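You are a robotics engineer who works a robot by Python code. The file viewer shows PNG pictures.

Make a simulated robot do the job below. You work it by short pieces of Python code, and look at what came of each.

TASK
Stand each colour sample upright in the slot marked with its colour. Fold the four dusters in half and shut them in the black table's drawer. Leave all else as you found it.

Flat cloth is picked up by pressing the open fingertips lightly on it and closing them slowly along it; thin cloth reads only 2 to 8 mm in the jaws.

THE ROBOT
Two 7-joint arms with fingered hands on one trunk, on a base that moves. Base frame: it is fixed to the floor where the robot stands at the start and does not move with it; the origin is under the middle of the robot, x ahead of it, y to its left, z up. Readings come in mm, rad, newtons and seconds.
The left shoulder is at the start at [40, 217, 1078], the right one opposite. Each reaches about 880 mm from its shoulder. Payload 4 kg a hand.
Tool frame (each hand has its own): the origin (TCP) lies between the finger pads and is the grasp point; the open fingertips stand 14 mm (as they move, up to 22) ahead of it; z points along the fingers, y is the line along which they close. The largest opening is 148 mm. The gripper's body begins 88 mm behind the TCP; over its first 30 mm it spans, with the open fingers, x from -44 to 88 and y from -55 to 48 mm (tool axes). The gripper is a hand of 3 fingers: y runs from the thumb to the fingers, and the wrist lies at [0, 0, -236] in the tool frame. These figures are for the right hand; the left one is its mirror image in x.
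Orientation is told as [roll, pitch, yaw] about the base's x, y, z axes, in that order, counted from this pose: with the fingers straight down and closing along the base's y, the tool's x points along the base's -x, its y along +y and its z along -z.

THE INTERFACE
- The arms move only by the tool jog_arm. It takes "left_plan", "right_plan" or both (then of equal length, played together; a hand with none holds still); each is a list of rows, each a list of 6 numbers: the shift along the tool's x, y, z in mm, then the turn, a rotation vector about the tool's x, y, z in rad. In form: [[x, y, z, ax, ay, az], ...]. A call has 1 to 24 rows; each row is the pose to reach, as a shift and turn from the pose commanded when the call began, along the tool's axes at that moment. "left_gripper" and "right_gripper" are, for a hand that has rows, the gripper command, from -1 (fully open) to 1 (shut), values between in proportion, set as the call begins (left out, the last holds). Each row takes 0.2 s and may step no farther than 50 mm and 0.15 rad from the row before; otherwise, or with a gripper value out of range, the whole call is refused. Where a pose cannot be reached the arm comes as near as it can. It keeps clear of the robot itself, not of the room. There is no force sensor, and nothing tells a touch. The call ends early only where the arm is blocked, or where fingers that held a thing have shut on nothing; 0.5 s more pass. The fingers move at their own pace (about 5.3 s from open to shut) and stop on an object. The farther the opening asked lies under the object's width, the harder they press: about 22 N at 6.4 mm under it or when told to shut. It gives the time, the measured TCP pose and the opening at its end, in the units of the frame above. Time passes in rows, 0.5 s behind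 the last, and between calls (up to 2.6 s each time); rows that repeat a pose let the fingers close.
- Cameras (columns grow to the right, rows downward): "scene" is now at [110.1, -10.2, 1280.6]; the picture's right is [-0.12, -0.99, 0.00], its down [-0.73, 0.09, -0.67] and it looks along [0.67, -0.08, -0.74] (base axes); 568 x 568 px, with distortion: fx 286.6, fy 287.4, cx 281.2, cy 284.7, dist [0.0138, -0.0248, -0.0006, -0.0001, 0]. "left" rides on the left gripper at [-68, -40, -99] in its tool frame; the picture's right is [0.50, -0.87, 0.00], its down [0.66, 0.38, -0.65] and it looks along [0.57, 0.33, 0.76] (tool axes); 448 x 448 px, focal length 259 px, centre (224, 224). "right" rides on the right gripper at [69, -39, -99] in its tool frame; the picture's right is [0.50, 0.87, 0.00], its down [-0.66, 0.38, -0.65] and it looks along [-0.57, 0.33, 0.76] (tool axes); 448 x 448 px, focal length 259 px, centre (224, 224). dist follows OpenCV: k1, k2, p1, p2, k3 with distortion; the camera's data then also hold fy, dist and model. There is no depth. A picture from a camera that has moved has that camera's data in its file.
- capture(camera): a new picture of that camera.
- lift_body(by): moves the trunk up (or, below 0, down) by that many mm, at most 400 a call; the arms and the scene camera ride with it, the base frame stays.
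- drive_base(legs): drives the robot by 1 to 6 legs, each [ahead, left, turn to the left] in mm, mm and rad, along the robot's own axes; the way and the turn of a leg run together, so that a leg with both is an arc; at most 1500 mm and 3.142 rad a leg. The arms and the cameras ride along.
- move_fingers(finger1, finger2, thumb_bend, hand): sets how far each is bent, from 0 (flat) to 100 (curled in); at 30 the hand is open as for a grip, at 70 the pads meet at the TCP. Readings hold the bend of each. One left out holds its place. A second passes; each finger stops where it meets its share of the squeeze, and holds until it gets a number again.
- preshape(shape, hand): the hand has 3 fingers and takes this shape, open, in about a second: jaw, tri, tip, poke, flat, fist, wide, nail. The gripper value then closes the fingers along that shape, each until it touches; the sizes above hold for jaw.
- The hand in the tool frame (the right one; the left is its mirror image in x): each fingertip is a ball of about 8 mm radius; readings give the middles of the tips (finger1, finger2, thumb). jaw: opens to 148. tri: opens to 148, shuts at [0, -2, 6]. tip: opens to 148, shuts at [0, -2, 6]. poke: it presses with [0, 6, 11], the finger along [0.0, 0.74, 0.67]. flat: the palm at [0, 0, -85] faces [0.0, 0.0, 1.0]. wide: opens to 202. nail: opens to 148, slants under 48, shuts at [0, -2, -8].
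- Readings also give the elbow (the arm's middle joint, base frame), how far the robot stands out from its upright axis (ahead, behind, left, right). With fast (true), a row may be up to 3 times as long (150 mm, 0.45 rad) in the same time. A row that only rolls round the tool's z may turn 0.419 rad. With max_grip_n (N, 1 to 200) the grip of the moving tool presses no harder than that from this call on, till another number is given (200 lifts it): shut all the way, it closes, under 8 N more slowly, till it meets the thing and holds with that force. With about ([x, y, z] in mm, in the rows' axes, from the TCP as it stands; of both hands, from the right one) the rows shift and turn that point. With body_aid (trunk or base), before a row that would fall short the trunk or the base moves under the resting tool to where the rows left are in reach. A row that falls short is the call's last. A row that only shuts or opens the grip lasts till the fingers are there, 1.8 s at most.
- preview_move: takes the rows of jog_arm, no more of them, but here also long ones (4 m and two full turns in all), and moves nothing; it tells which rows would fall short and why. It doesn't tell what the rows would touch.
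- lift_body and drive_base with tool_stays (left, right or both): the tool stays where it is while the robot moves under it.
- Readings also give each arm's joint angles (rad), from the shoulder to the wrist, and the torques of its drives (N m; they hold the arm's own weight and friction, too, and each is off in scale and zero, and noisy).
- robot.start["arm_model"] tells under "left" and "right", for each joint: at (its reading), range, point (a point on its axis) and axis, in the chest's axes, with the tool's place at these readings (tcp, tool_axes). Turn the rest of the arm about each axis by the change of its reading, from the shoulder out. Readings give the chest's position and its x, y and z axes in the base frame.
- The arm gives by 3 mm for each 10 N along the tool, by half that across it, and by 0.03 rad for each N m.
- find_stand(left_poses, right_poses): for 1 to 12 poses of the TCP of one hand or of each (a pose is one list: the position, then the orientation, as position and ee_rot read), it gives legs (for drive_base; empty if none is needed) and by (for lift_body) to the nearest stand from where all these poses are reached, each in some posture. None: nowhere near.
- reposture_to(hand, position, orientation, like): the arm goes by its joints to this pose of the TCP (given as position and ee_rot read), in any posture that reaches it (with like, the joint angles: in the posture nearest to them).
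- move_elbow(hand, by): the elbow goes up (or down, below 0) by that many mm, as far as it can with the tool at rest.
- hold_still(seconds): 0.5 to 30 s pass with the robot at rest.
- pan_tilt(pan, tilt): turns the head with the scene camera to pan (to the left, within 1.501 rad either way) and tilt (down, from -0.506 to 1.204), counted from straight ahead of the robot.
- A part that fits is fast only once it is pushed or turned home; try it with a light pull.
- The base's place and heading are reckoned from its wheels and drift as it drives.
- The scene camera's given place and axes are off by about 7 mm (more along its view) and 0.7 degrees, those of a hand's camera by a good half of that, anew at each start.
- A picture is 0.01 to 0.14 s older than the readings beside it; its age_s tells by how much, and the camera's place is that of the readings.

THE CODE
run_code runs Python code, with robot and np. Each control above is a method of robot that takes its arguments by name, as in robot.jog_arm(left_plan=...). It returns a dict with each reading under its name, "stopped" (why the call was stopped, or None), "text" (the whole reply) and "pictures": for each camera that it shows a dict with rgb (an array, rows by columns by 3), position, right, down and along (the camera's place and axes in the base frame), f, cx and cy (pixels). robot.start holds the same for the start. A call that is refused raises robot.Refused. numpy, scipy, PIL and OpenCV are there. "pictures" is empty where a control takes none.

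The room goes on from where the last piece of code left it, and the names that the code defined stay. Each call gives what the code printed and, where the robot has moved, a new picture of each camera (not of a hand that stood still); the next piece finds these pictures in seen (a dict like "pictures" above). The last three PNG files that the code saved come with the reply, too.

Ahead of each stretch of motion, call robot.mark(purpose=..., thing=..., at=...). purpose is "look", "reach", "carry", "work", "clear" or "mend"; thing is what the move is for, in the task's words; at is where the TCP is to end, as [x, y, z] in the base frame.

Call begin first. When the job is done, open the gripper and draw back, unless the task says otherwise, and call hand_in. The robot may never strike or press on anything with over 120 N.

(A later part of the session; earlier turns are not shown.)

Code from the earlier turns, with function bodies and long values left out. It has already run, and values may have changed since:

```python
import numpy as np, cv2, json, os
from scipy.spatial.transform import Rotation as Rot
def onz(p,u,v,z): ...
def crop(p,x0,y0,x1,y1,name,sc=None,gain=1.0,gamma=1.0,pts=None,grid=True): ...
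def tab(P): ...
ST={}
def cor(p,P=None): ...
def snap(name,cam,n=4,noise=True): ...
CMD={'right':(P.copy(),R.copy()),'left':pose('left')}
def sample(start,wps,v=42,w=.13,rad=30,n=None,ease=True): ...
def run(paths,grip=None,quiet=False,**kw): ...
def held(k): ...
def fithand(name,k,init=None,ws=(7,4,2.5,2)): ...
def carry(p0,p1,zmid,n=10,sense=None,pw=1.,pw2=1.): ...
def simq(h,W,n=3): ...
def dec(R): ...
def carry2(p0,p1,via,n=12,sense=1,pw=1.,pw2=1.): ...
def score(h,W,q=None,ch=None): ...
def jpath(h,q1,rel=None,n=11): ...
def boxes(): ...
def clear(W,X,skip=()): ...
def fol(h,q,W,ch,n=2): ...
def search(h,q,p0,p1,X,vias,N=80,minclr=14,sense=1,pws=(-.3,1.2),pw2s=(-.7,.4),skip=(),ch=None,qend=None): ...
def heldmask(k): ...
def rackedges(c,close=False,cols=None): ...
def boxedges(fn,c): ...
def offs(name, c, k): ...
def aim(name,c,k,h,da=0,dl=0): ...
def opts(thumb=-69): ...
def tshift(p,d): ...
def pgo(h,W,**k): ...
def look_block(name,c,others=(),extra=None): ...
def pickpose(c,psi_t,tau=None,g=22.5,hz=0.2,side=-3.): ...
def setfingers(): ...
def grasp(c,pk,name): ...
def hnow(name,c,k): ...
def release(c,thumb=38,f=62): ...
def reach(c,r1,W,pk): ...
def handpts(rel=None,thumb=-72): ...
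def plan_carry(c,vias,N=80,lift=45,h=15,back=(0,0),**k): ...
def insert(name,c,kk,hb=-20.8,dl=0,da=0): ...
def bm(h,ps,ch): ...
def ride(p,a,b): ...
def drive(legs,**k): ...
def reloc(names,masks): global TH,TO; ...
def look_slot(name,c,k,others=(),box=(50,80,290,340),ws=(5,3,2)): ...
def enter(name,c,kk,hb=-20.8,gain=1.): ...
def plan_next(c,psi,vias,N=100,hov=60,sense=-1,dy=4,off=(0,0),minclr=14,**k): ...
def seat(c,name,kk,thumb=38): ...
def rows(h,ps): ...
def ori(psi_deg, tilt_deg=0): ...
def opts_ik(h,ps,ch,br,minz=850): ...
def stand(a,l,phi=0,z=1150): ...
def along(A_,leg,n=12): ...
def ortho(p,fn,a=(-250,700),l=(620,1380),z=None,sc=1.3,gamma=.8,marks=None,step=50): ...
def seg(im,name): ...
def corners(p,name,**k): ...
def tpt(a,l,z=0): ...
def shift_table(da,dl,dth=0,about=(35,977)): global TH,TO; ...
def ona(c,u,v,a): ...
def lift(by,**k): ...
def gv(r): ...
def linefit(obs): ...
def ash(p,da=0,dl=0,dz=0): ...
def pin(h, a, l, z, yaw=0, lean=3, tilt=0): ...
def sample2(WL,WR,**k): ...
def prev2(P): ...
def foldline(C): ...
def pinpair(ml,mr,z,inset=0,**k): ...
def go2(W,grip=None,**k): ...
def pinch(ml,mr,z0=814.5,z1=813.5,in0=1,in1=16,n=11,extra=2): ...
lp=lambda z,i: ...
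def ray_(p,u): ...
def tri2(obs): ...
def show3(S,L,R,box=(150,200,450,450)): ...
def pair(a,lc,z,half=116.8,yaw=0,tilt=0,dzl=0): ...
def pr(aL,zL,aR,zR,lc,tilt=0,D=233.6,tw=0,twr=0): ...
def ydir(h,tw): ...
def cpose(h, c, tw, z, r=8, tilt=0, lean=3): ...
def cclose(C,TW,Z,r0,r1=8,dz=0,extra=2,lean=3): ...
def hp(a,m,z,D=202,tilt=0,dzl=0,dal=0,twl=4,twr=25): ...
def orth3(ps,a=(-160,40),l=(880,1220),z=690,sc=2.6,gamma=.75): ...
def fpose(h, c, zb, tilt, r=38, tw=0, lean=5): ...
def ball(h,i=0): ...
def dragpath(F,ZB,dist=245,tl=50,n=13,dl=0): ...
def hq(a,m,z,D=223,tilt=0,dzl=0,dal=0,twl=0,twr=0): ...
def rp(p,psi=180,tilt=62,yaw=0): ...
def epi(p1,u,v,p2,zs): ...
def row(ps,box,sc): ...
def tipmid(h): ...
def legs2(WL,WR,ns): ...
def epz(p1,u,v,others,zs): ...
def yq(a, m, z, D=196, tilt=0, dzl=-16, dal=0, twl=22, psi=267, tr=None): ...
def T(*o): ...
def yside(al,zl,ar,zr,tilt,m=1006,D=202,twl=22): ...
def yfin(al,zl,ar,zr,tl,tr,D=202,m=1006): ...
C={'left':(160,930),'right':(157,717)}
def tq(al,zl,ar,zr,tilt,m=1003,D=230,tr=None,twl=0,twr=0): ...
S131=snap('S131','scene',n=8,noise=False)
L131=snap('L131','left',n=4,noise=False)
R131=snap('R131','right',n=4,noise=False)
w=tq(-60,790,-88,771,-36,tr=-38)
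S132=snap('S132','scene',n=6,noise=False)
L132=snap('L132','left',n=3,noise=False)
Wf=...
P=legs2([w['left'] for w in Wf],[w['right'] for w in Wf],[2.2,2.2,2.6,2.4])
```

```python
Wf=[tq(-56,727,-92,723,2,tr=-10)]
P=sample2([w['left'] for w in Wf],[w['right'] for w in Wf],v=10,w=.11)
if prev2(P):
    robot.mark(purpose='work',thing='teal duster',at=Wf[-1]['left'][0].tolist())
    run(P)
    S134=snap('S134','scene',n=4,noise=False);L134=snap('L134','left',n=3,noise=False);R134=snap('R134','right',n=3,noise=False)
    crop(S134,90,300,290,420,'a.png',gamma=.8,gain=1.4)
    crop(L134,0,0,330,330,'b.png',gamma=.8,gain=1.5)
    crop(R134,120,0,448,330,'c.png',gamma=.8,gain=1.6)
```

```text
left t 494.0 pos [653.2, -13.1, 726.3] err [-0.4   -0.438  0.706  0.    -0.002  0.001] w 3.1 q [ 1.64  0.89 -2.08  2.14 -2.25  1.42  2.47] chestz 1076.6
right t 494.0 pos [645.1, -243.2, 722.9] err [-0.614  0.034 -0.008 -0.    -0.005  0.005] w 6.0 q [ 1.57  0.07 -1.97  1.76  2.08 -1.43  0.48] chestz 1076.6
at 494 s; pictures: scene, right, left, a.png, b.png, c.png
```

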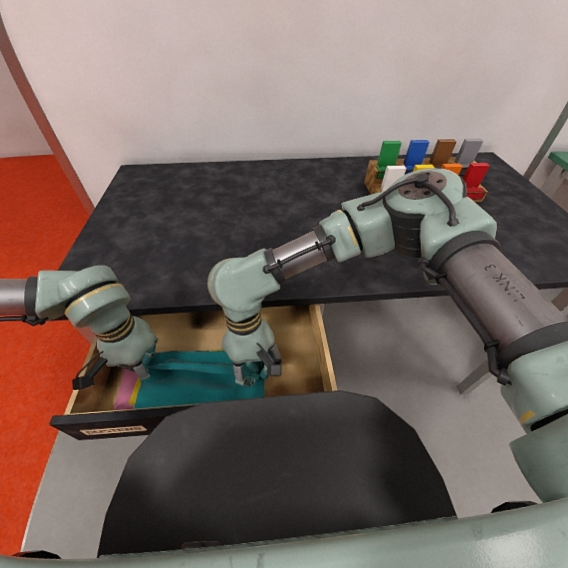

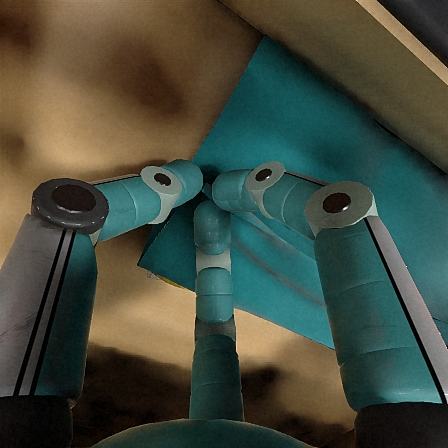

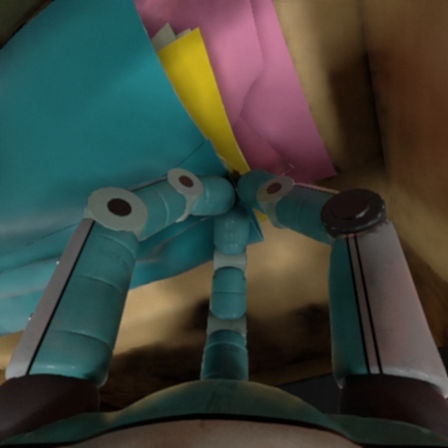

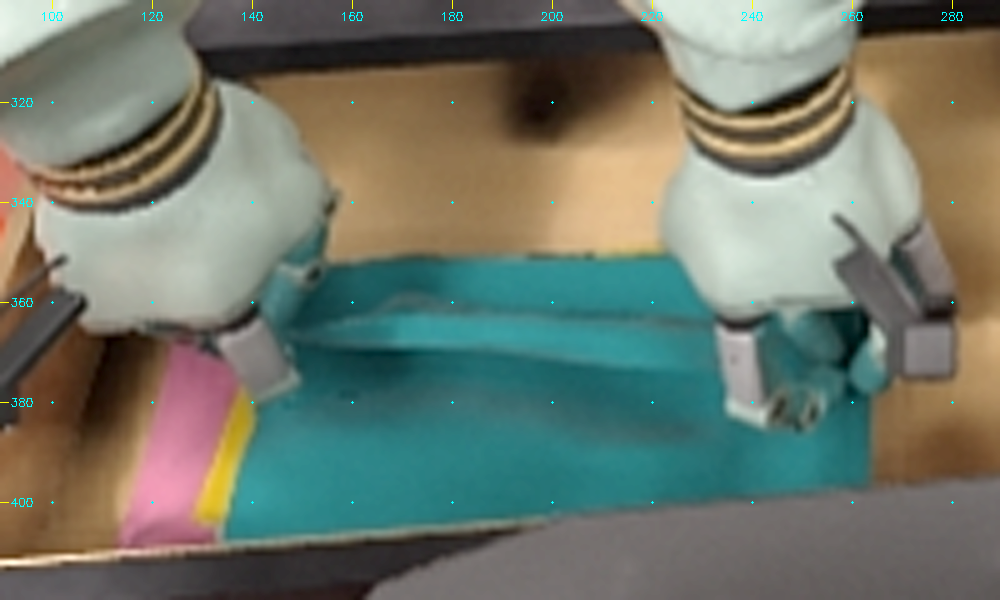

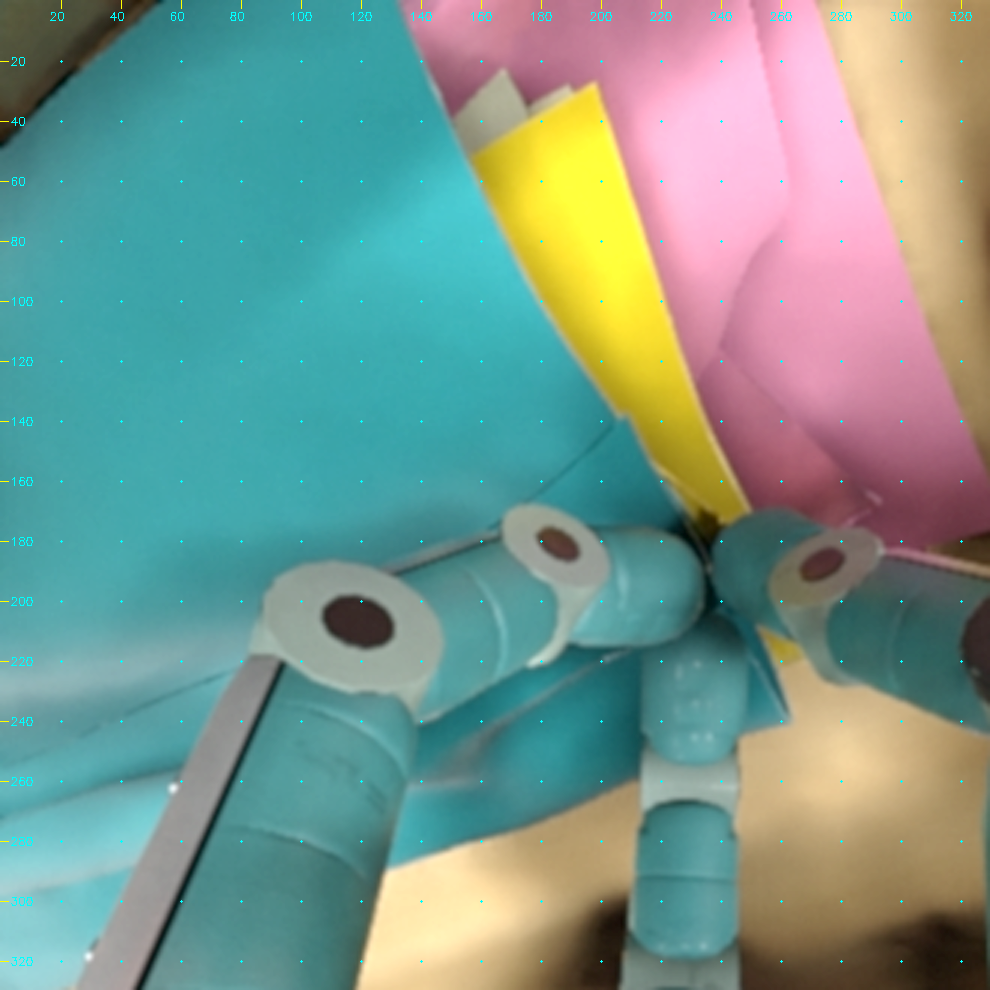

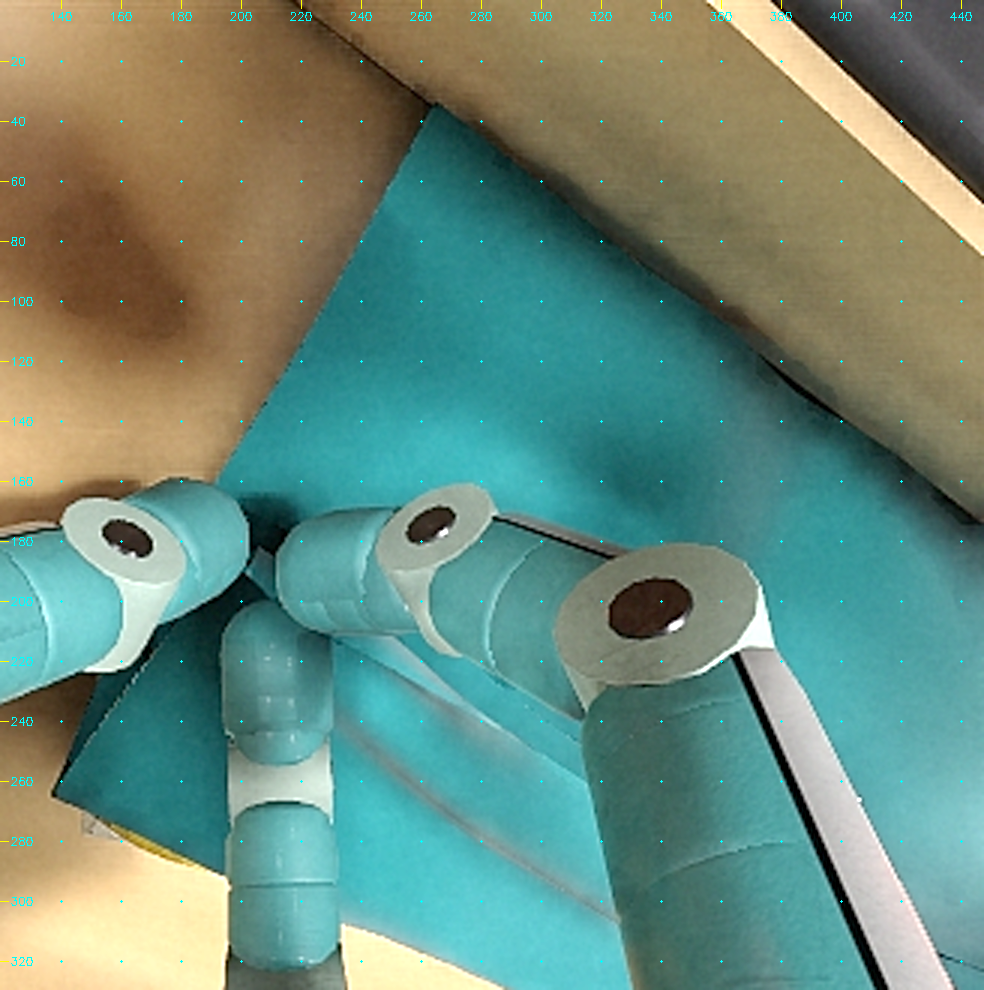

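```python
WA=[tq(-62,800,-80,815,-4),tq(-80,925,-80,951,-4),tq(-20,1005,-20,1031,2,m=975),tq(170,1022,170,1048,20,m=925),tq(322,1008,322,1034,36,m=900)]
WB=[tq(312,989,312,1015,35,m=900),tq(278,962,278,988,32,m=900),tq(228,915,228,940,26,m=900),tq(196,874,176,866,16,m=900),tq(202,858,174,846,18,m=900),tq(225,836,186,826,22,m=900),tq(250,818,204,816,26,m=900)]
PA=legs2([w['left'] for w in WA],[w['right'] for w in WA],[3,3.4,3,5,5])
for h in PA:
    W=[CMD[h]]+PA[h];print(h,len(W),max(np.linalg.norm(W[i+1][0]-W[i][0]) for i in range(len(W)-1)),score(h,PA[h]+[w[h] for w in WB]))
mid={'left':cpose('left',(172,1010),0,811,38,lean=2.5),'right':cpose('right',(172,790),0,812,38,lean=2.5)}
print(prev2({h:PA[h][::2]+[w[h] for w in WB]+[fpose(h,(50,1010 if h=='left' else 790),806,0),mid[h]] for h in PA}))
```

```text
left 21 44.65951139007006 {'err': np.float64(0.1), 'q2max': np.float64(0.92), 'marg': np.float64(0.36), 'q6': (np.float64(1.24), np.float64(1.9)), 'end': array([ 1.64,  0.35, -1.9 ,  1.17, -2.13,  1.24,  2.17]), 'elbz': 1085}
right 21 44.659511390069945 {'err': np.float64(0.1), 'q2max': np.float64(0.27), 'marg': np.float64(0.17), 'q6': (np.float64(-1.88), np.float64(-1.41)), 'end': array([ 1.62,  0.26, -1.83,  1.34,  1.63, -1.41,  0.05]), 'elbz': 1075}
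True
at 494 s; pictures: scene
```

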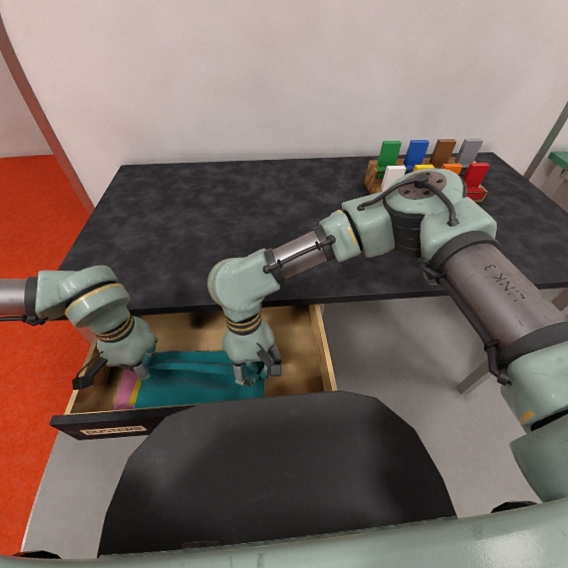

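```python
robot.mark(purpose='mend',thing='teal duster',at=WA[-1]['left'][0].tolist())
run(PA)
S135=snap('S135','scene',n=3,noise=False)
crop(S135,80,80,400,430,'a.png',gamma=.8)
for h in C:
    t=np.array(ST[h+'_fingertips']);print(h,ST[h+'_bend'],np.linalg.norm(t[0]-t[1]))
```

```text
left t 499.6 pos [1041.3, -71.7, 1005.6] err [-1.266  1.009  2.004  0.003 -0.003  0.001] w 3.1 q [ 1.86  0.24 -1.81  0.85 -2.04  1.35  1.87] chestz 1077.1
right t 499.6 pos [1066.4, -297.5, 1035.1] err [ 0.457  0.346 -1.708  0.005 -0.004 -0.003] w 6.0 q [ 1.84  0.02 -1.63  0.63  1.79 -1.5  -0.47] chestz 1077.1
left [72.0, 72.0, 65.0] 13.709121051329292
right [72.0, 72.0, 65.0] 15.667801377347109
at 501 s; pictures: scene, right, left, a.png
```

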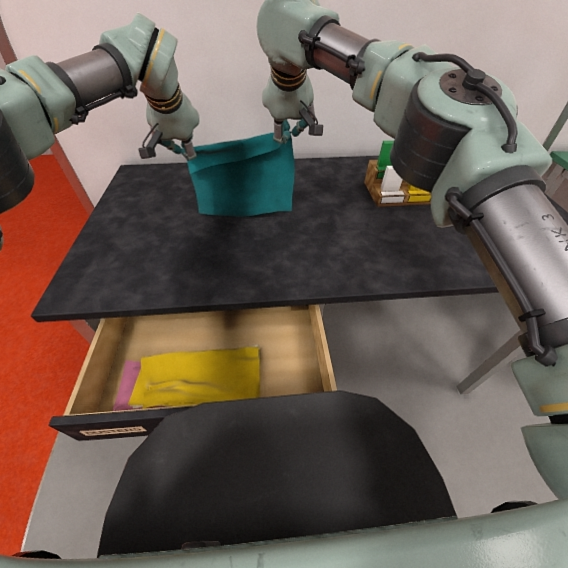

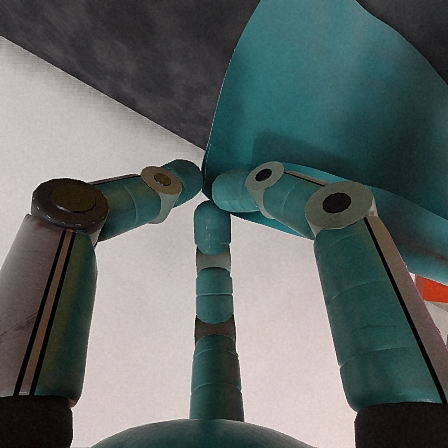

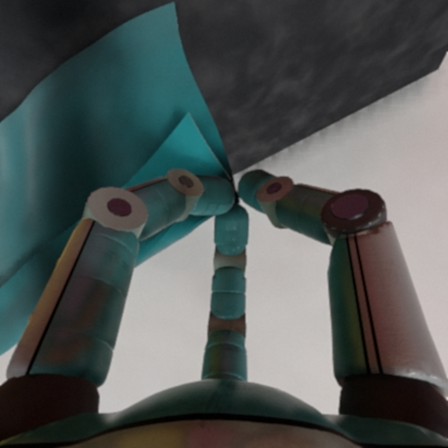

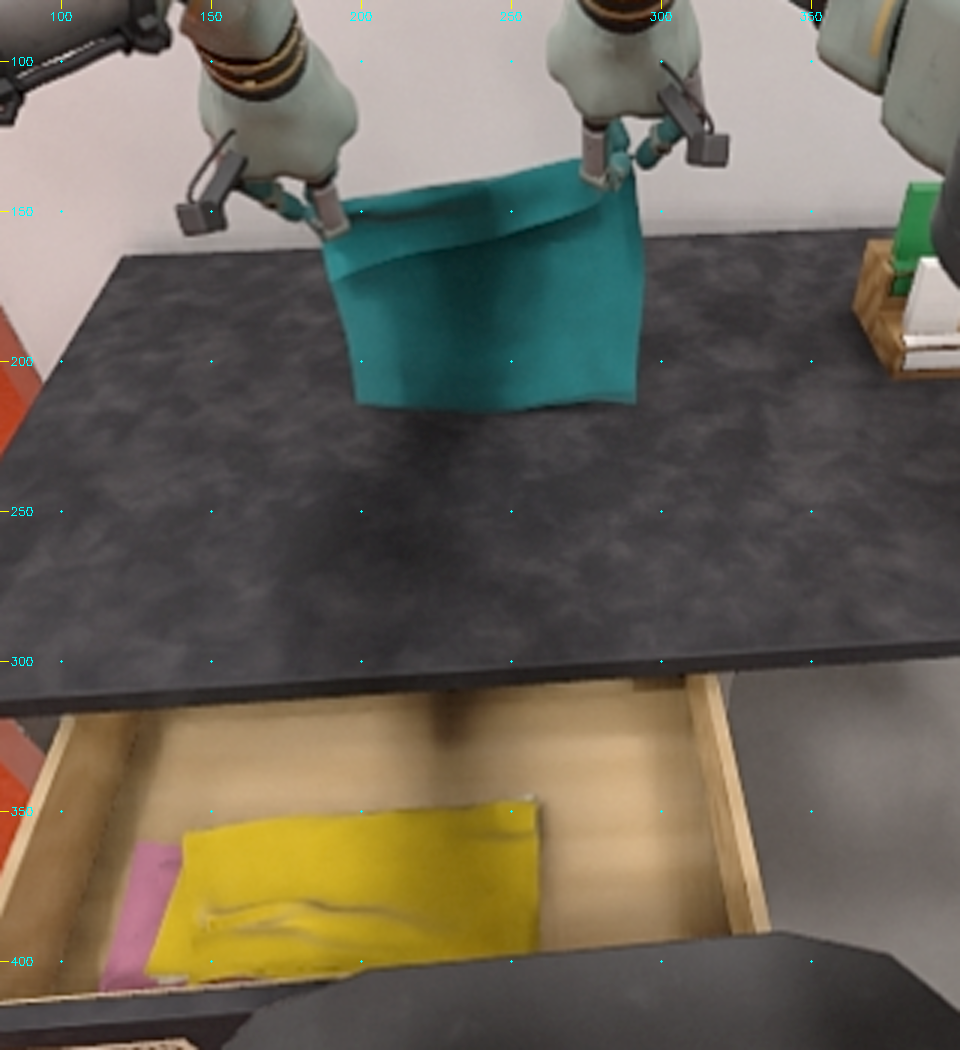

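```python
WB=[tq(312,989,312,1015,35,m=900),tq(278,962,278,988,32,m=900),tq(228,915,224,936,26,m=900),tq(192,876,166,868,16,m=900),tq(200,856,160,844,16,m=900),tq(224,834,174,826,18,m=900),tq(248,818,192,818,18,m=900)]
PB=legs2([w['left'] for w in WB],[w['right'] for w in WB],[1.6,2,2.7,3.2,1.7,1.7,1.8])
for h in PB:
    W=[CMD[h]]+PB[h];print(h,len(W),max(np.linalg.norm(W[i+1][0]-W[i][0]) for i in range(len(W)-1)))
if prev2(PB):
    robot.mark(purpose='mend',thing='teal duster',at=WB[-1]['left'][0].tolist())
    run(PB)
    S136=snap('S136','scene',n=3,noise=False);L136=snap('L136','left',n=3,noise=False);R136=snap('R136','right',n=3,noise=False)
    orth3([S136,L136,R136],a=(120,360),l=(730,1070),z=802,sc=2.2)
    crop(S136,150,180,340,300,'b.png',gamma=.7)
```

```text
left 16 27.697141234810452
right 16 33.14493197486014
left t 506.5 pos [967.3, -82.2, 816.4] err [-1.01   0.009  1.355  0.001 -0.005  0.001] w 3.1 q [ 1.65  0.29 -1.88  1.01 -1.99  1.37  1.95] chestz 1077.2
right t 506.5 pos [938.7, -310.1, 818.3] err [-0.415  0.145 -0.187  0.002 -0.005  0.001] w 6.0 q [ 1.63  0.24 -1.79  1.28  1.81 -1.51 -0.02] chestz 1077.2
at 507 s; pictures: scene, right, left, a.png, b.png
```

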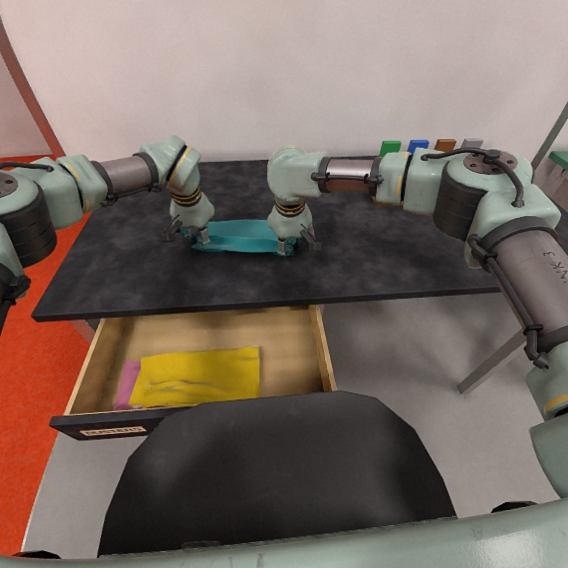

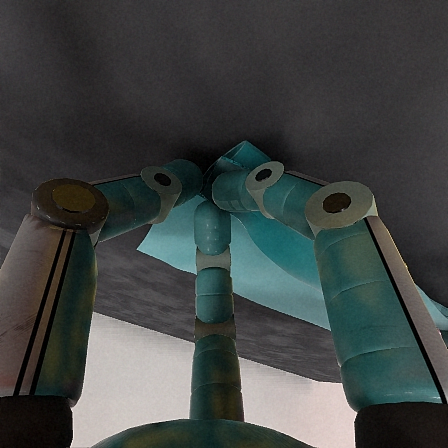

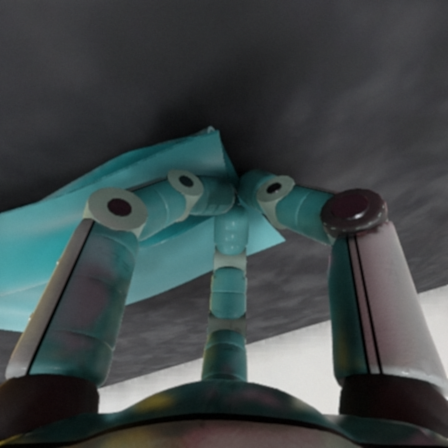

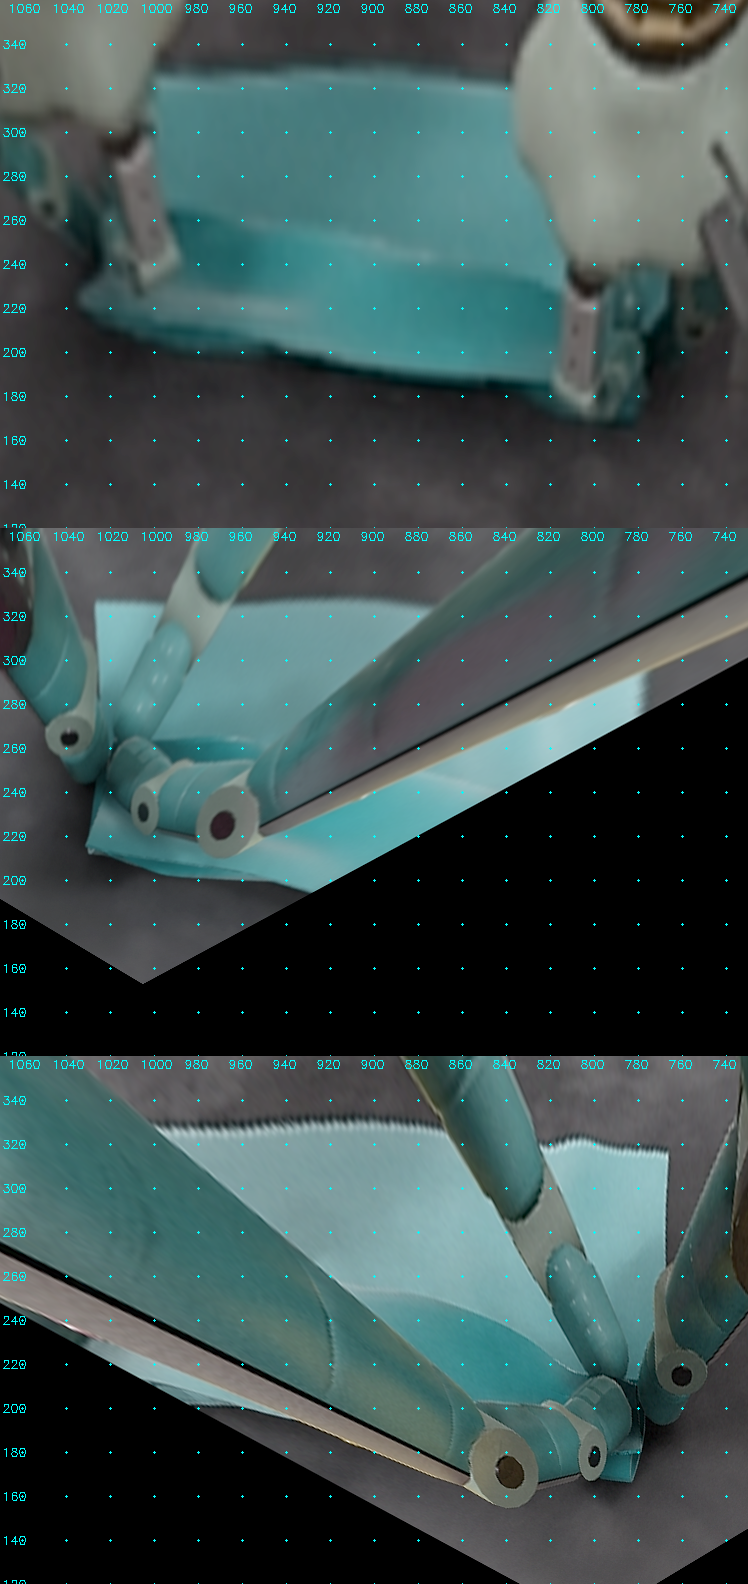

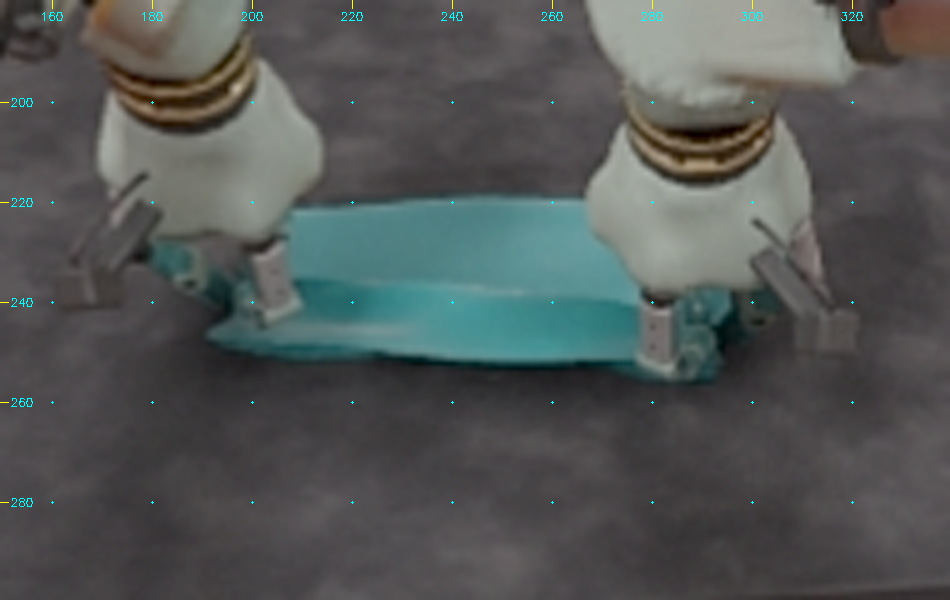

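```python
WC=[tq(212,864,168,868,14,m=900),tq(150,882,130,902,8,m=900),tq(45,882,30,904,0,m=900),tq(20,862,4,878,0,m=900),tq(16,822,-8,822,0,m=900)]
PC=legs2([w['left'] for w in WC],[w['right'] for w in WC],[2.6,2.4,3.4,1.8,2])
for h in PC:
    W=[CMD[h]]+PC[h];print(h,len(W),max(np.linalg.norm(W[i+1][0]-W[i][0]) for i in range(len(W)-1)))
if prev2(PC):
    robot.mark(purpose='mend',thing='teal duster',at=WC[-1]['left'][0].tolist())
    run(PC)
    S137=snap('S137','scene',n=3,noise=False);L137=snap('L137','left',n=3,noise=False);R137=snap('R137','right',n=3,noise=False)
    show3(S137,L137,R137,box=(110,200,360,400))
    for h in C:
        t=np.array(ST[h+'_fingertips']);print(h,ST[h+'_bend'],np.linalg.norm(t[0]-t[1]))
```

```text
left 14 35.2021056178896
right 14 33.40571497550838
left t 509.6 pos [735.6, -106.8, 820.9] err [-1.528  0.1    1.097  0.003 -0.004  0.002] w 3.1 q [ 1.78  0.58 -1.92  1.88 -1.96  1.59  2.35] chestz 1076.3
right t 509.6 pos [740.0, -336.5, 822.3] err [ 0.086  0.047 -0.302  0.003 -0.    -0.002] w 6.0 q [ 1.77  0.37 -1.89  1.88  2.13 -1.58  0.37] chestz 1076.3
left [72.0, 72.0, 65.0] 14.705781176122537
right [72.0, 72.0, 65.0] 15.667801377347109
at 510 s; pictures: scene, right, left, a.png, b.png
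```

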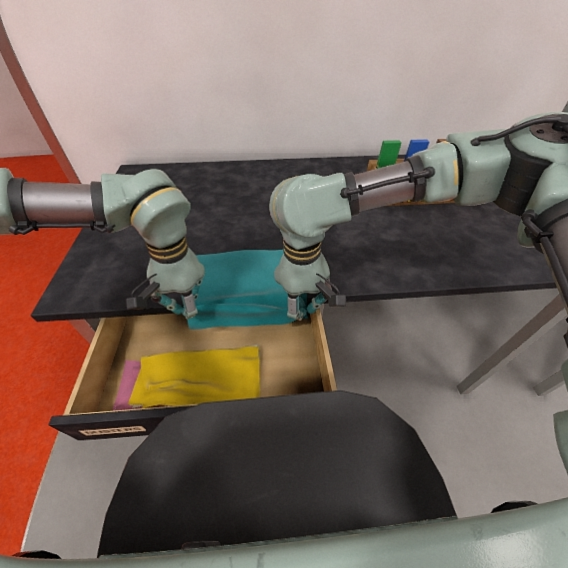

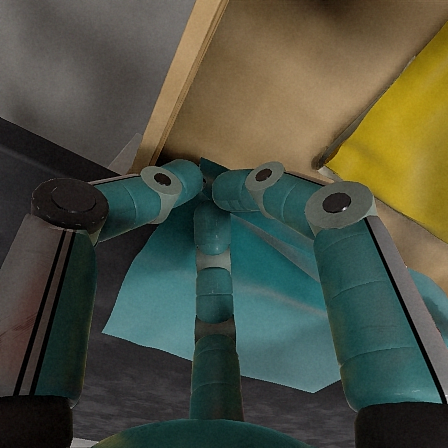

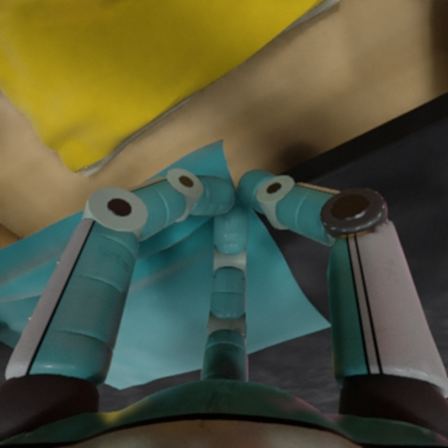

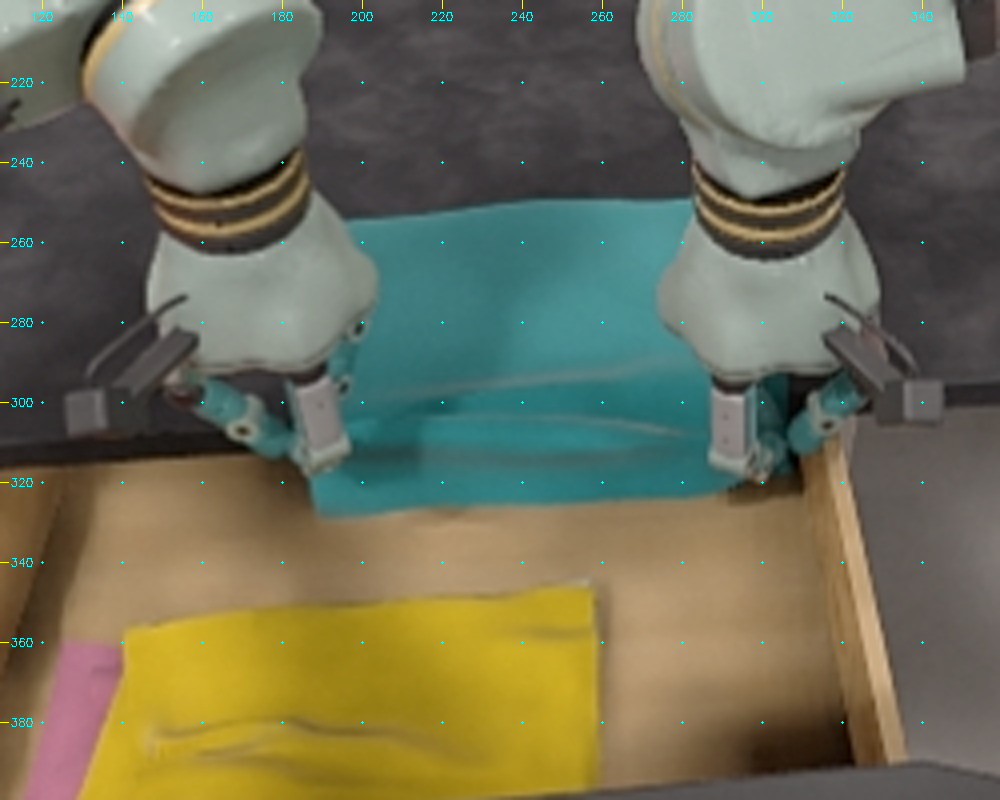

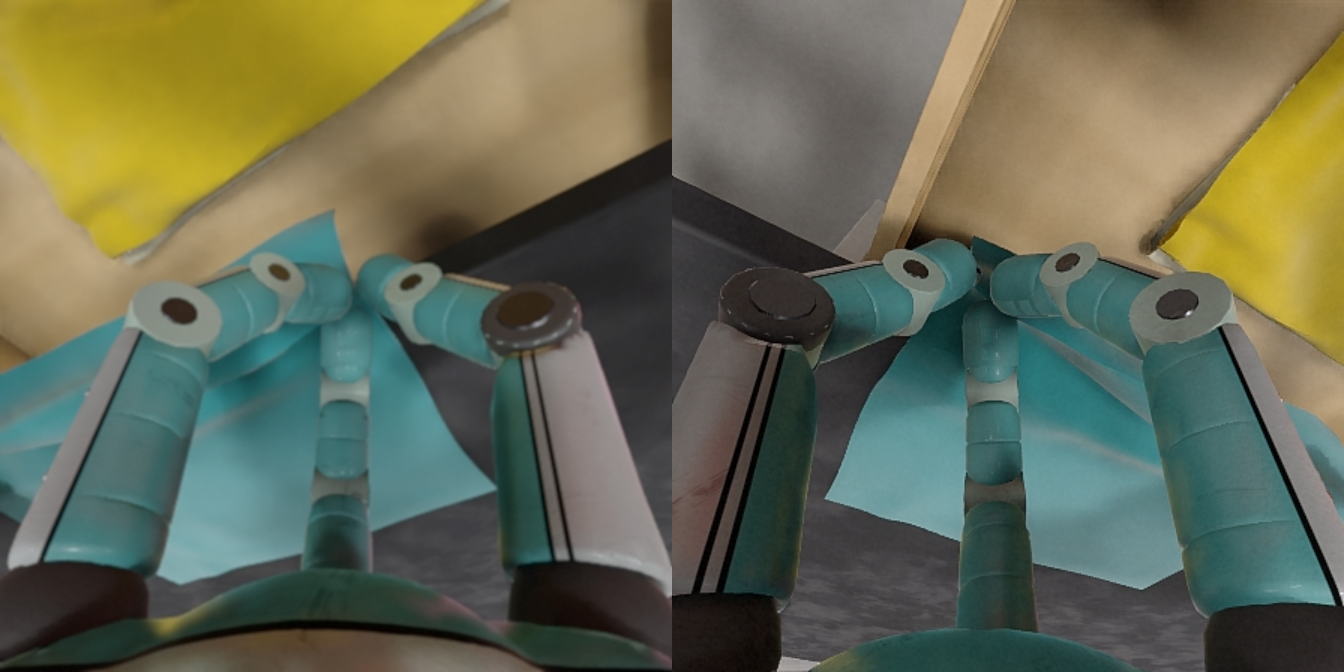

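```python
for p,u,v in ((L137,330,327),(R137,102,332),(R137,314,393),(L137,118,389)): print(np.round(tab(onz(cor(p),u,v,801.5))))
ortho(S137,'a.png',a=(0,260),l=(730,1070),z=801.5,sc=3,step=20)
```

```text
[ 191. 1027.  802.]
[192. 769. 802.]
[ 191. 1030.  802.]
[189. 769. 802.]
at 510 s; pictures: a.png
```

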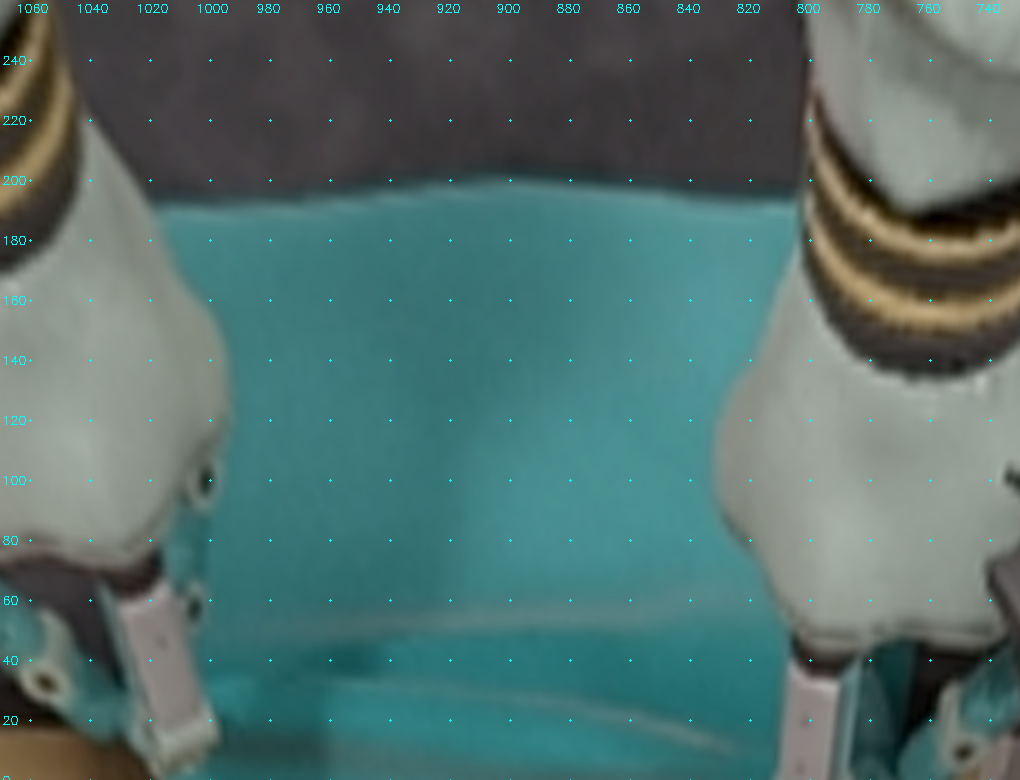

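```python
robot.mark(purpose='reach',thing='teal duster',at=cpose('left',(60,1004),0,832,38,lean=4)[0].tolist())
hov={'left':cpose('left',(61,1004),0,829,38,tilt=-4,lean=4),'right':cpose('right',(61,793),0,829,38,tilt=-4,lean=4)}
W0=[tq(22,823,2,823,0,m=900),tq(26,825,8,825,0,m=900),tq(28,828,12,828,0,m=900),tq(30,833,16,833,0,m=900)]
P={h:[w[h] for w in W0]+sample(W0[-1][h],[hov[h]],n=5) for h in hov}
run(P,grip={'left':gv(38),'right':gv(38)})
S138=snap('S138','scene',n=3,noise=False);L138=snap('L138','left',n=3,noise=False);R138=snap('R138','right',n=3,noise=False)
orth3([S138,L138,R138],a=(10,220),l=(730,1070),z=801.5,sc=2.4)
crop(S138,130,220,350,370,'b.png',gamma=.7)
for h in C: print(h,[np.round(ball(h,i),1) for i in range(3)],ST[h+'_shape'])
```

```text
left t 511.9 pos [780.6, -93.1, 828.4] err [-0.665 -0.036  1.147  0.003 -0.002  0.002] w 59.0 q [ 1.78  0.5  -1.95  1.6  -1.87  1.66  2.1 ] chestz 1076.3
right t 511.9 pos [810.2, -339.9, 829.8] err [ 0.299 -0.401 -0.26   0.    -0.004  0.001] w 60.0 q [ 1.74  0.32 -1.87  1.52  2.3  -1.71  0.11] chestz 1076.3
left [array([  27.5, 1004.2,  823.1]), array([  93. , 1003.8,  818.9]), array([  59.9, 1060.7,  825.5])] jaw
right [array([ 28.9, 792.7, 825.1]), array([ 92.8, 792.7, 820. ]), array([ 61.5, 736. , 826.3])] jaw
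at 513 s; pictures: scene, right, left, a.png, b.png
```

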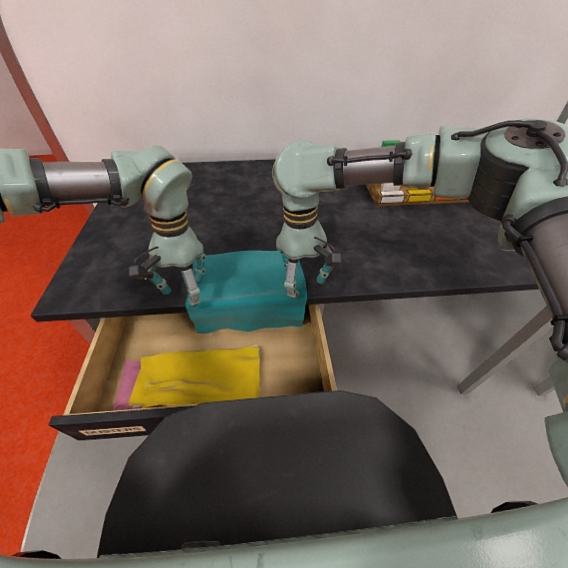

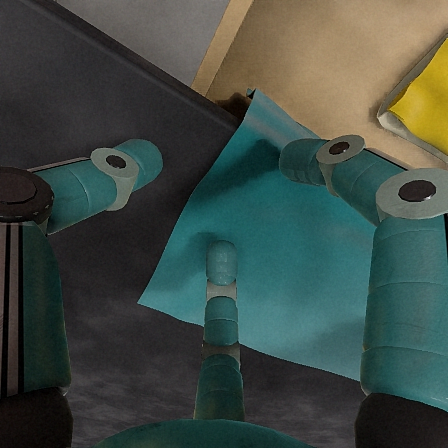

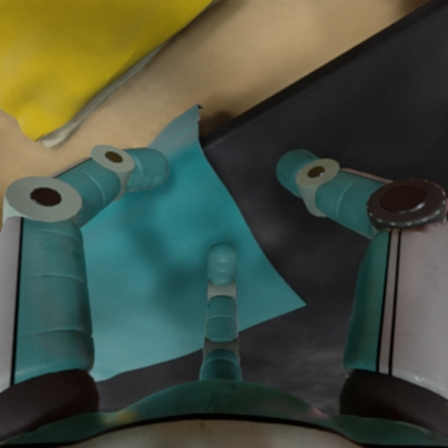

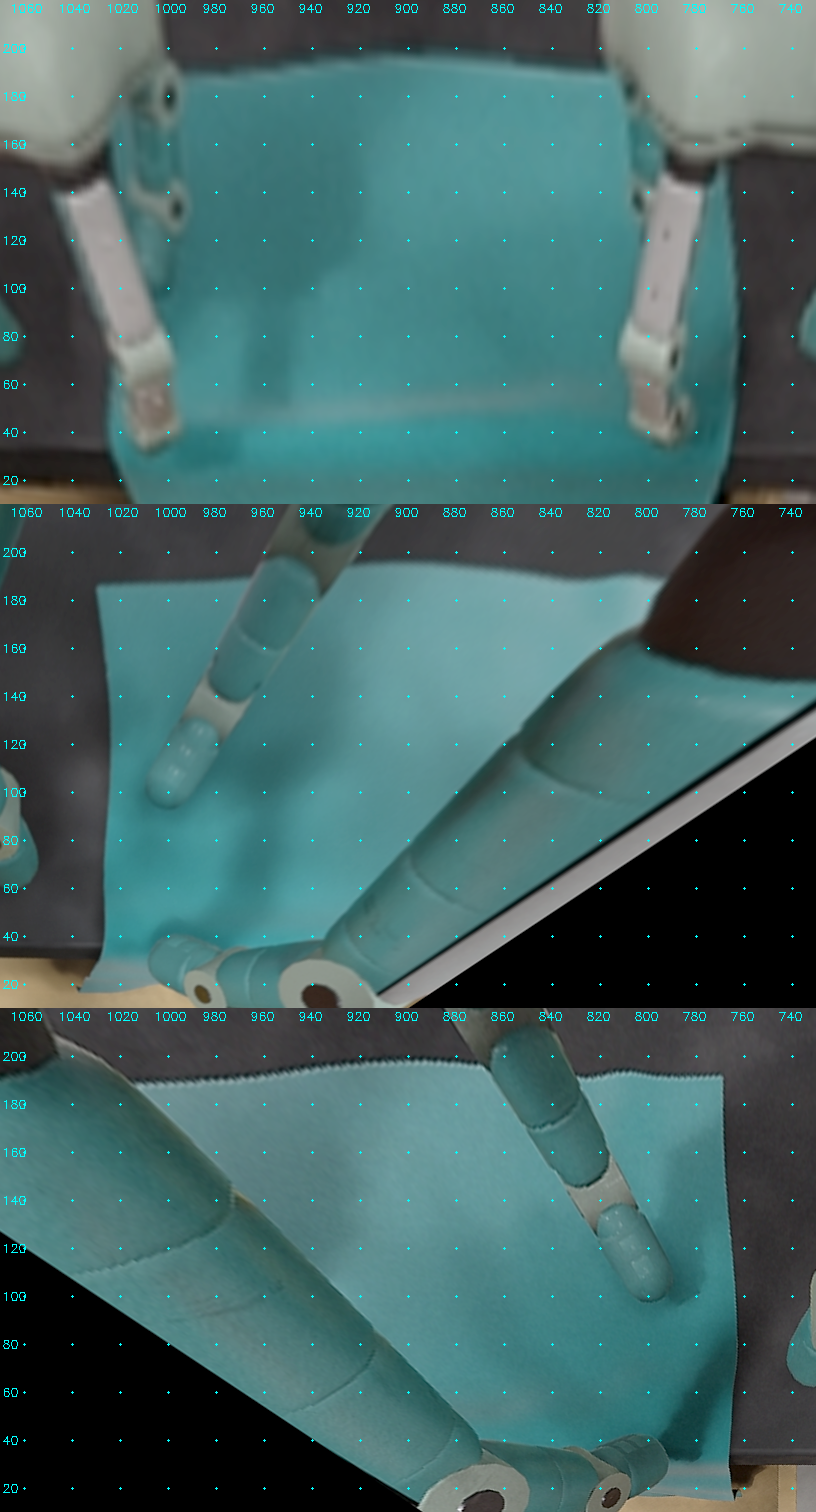

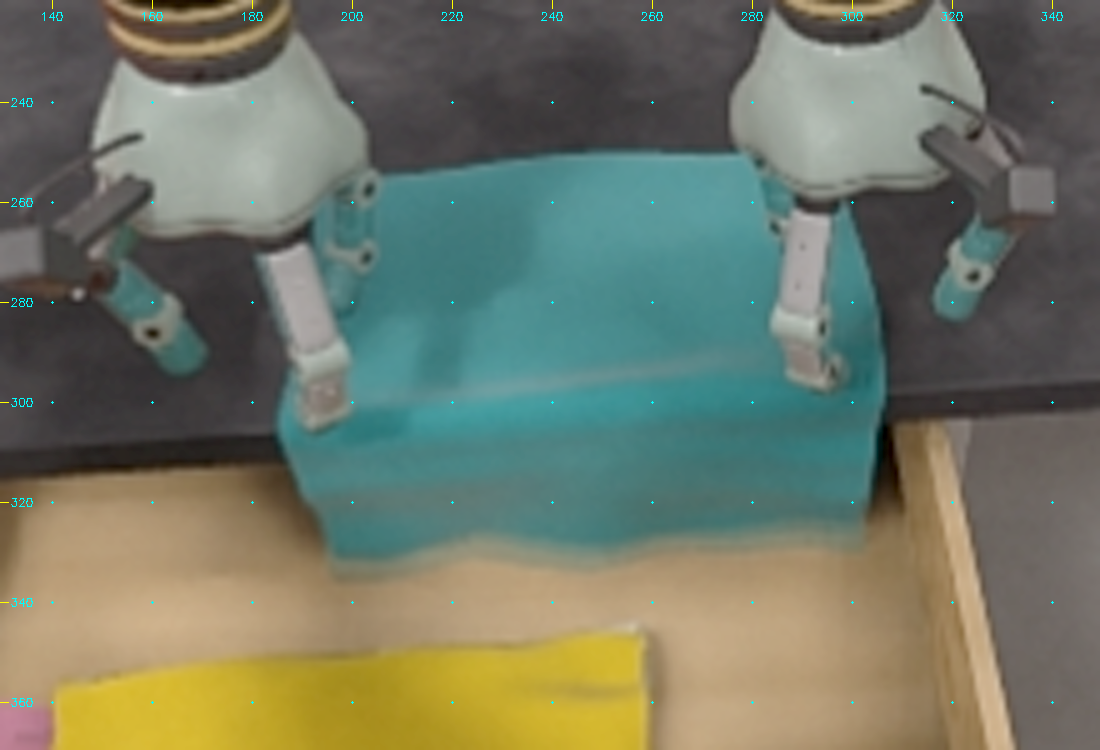

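```python
C0={'left':(53,1003),'right':(58,789)};C={'left':(90,1003),'right':(90,789)};LN=6
# cpose puts the middle of the two balls at z-6.8; with the tilt the far ball is 3.2 mm lower
P={h:[cpose(h,C0[h],0,z,38,tilt=-5.5,lean=LN) for z in (822,818,816.3)]+[cpose(h,(C0[h][0]+(C[h][0]-C0[h][0])*t,C[h][1]),0,816.3-3.5*s,38,tilt=-5.5*(1-s),lean=LN) for t,s in ((.12,0),(.4,0),(.7,.15),(.92,.6),(1,1))] for h in C}
robot.mark(purpose='reach',thing='teal duster',at=P['left'][-1][0].tolist())
run(P)
S139=snap('S139','scene',n=3,noise=False);L139=snap('L139','left',n=3,noise=False);R139=snap('R139','right',n=3,noise=False)
orth3([S139,L139,R139],a=(20,240),l=(730,1070),z=801.5,sc=2.4)
crop(S139,130,220,350,370,'b.png',gamma=.7)
for h in C: print(h,[np.round(ball(h,i),1) for i in range(3)],ST[h+'_fingertips'])
```

```text
left t 515.5 pos [806.2, -92.5, 817.8] err [-3.739  0.615 -3.933  0.    -0.005  0.004] w 58.6 q [ 1.76  0.45 -1.96  1.53 -1.92  1.63  2.1 ] chestz 1076.3
right t 515.5 pos [837.4, -340.0, 817.7] err [ 1.767 -0.329 -3.733 -0.006  0.002 -0.005] w 61.0 q [ 1.7   0.28 -1.87  1.44  2.21 -1.7   0.06] chestz 1076.3
left [array([  51.1, 1002.3,  810.3]), array([ 117. , 1003.9,  809.9]), array([  85.7, 1058.3,  816.1])] [[-35.1, 18.8, 5.7], [30.8, 16.9, 6.0], [-0.7, -37.7, 5.7]]
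right [array([ 52.7, 789.6, 809.4]), array([123. , 788.4, 809.8]), array([ 88.9, 732.7, 815.4])] [[35.4, 19.7, 6.5], [-34.9, 18.1, 6.1], [-0.5, -37.7, 6.1]]
at 517 s; pictures: scene, right, left, a.png, b.png
```

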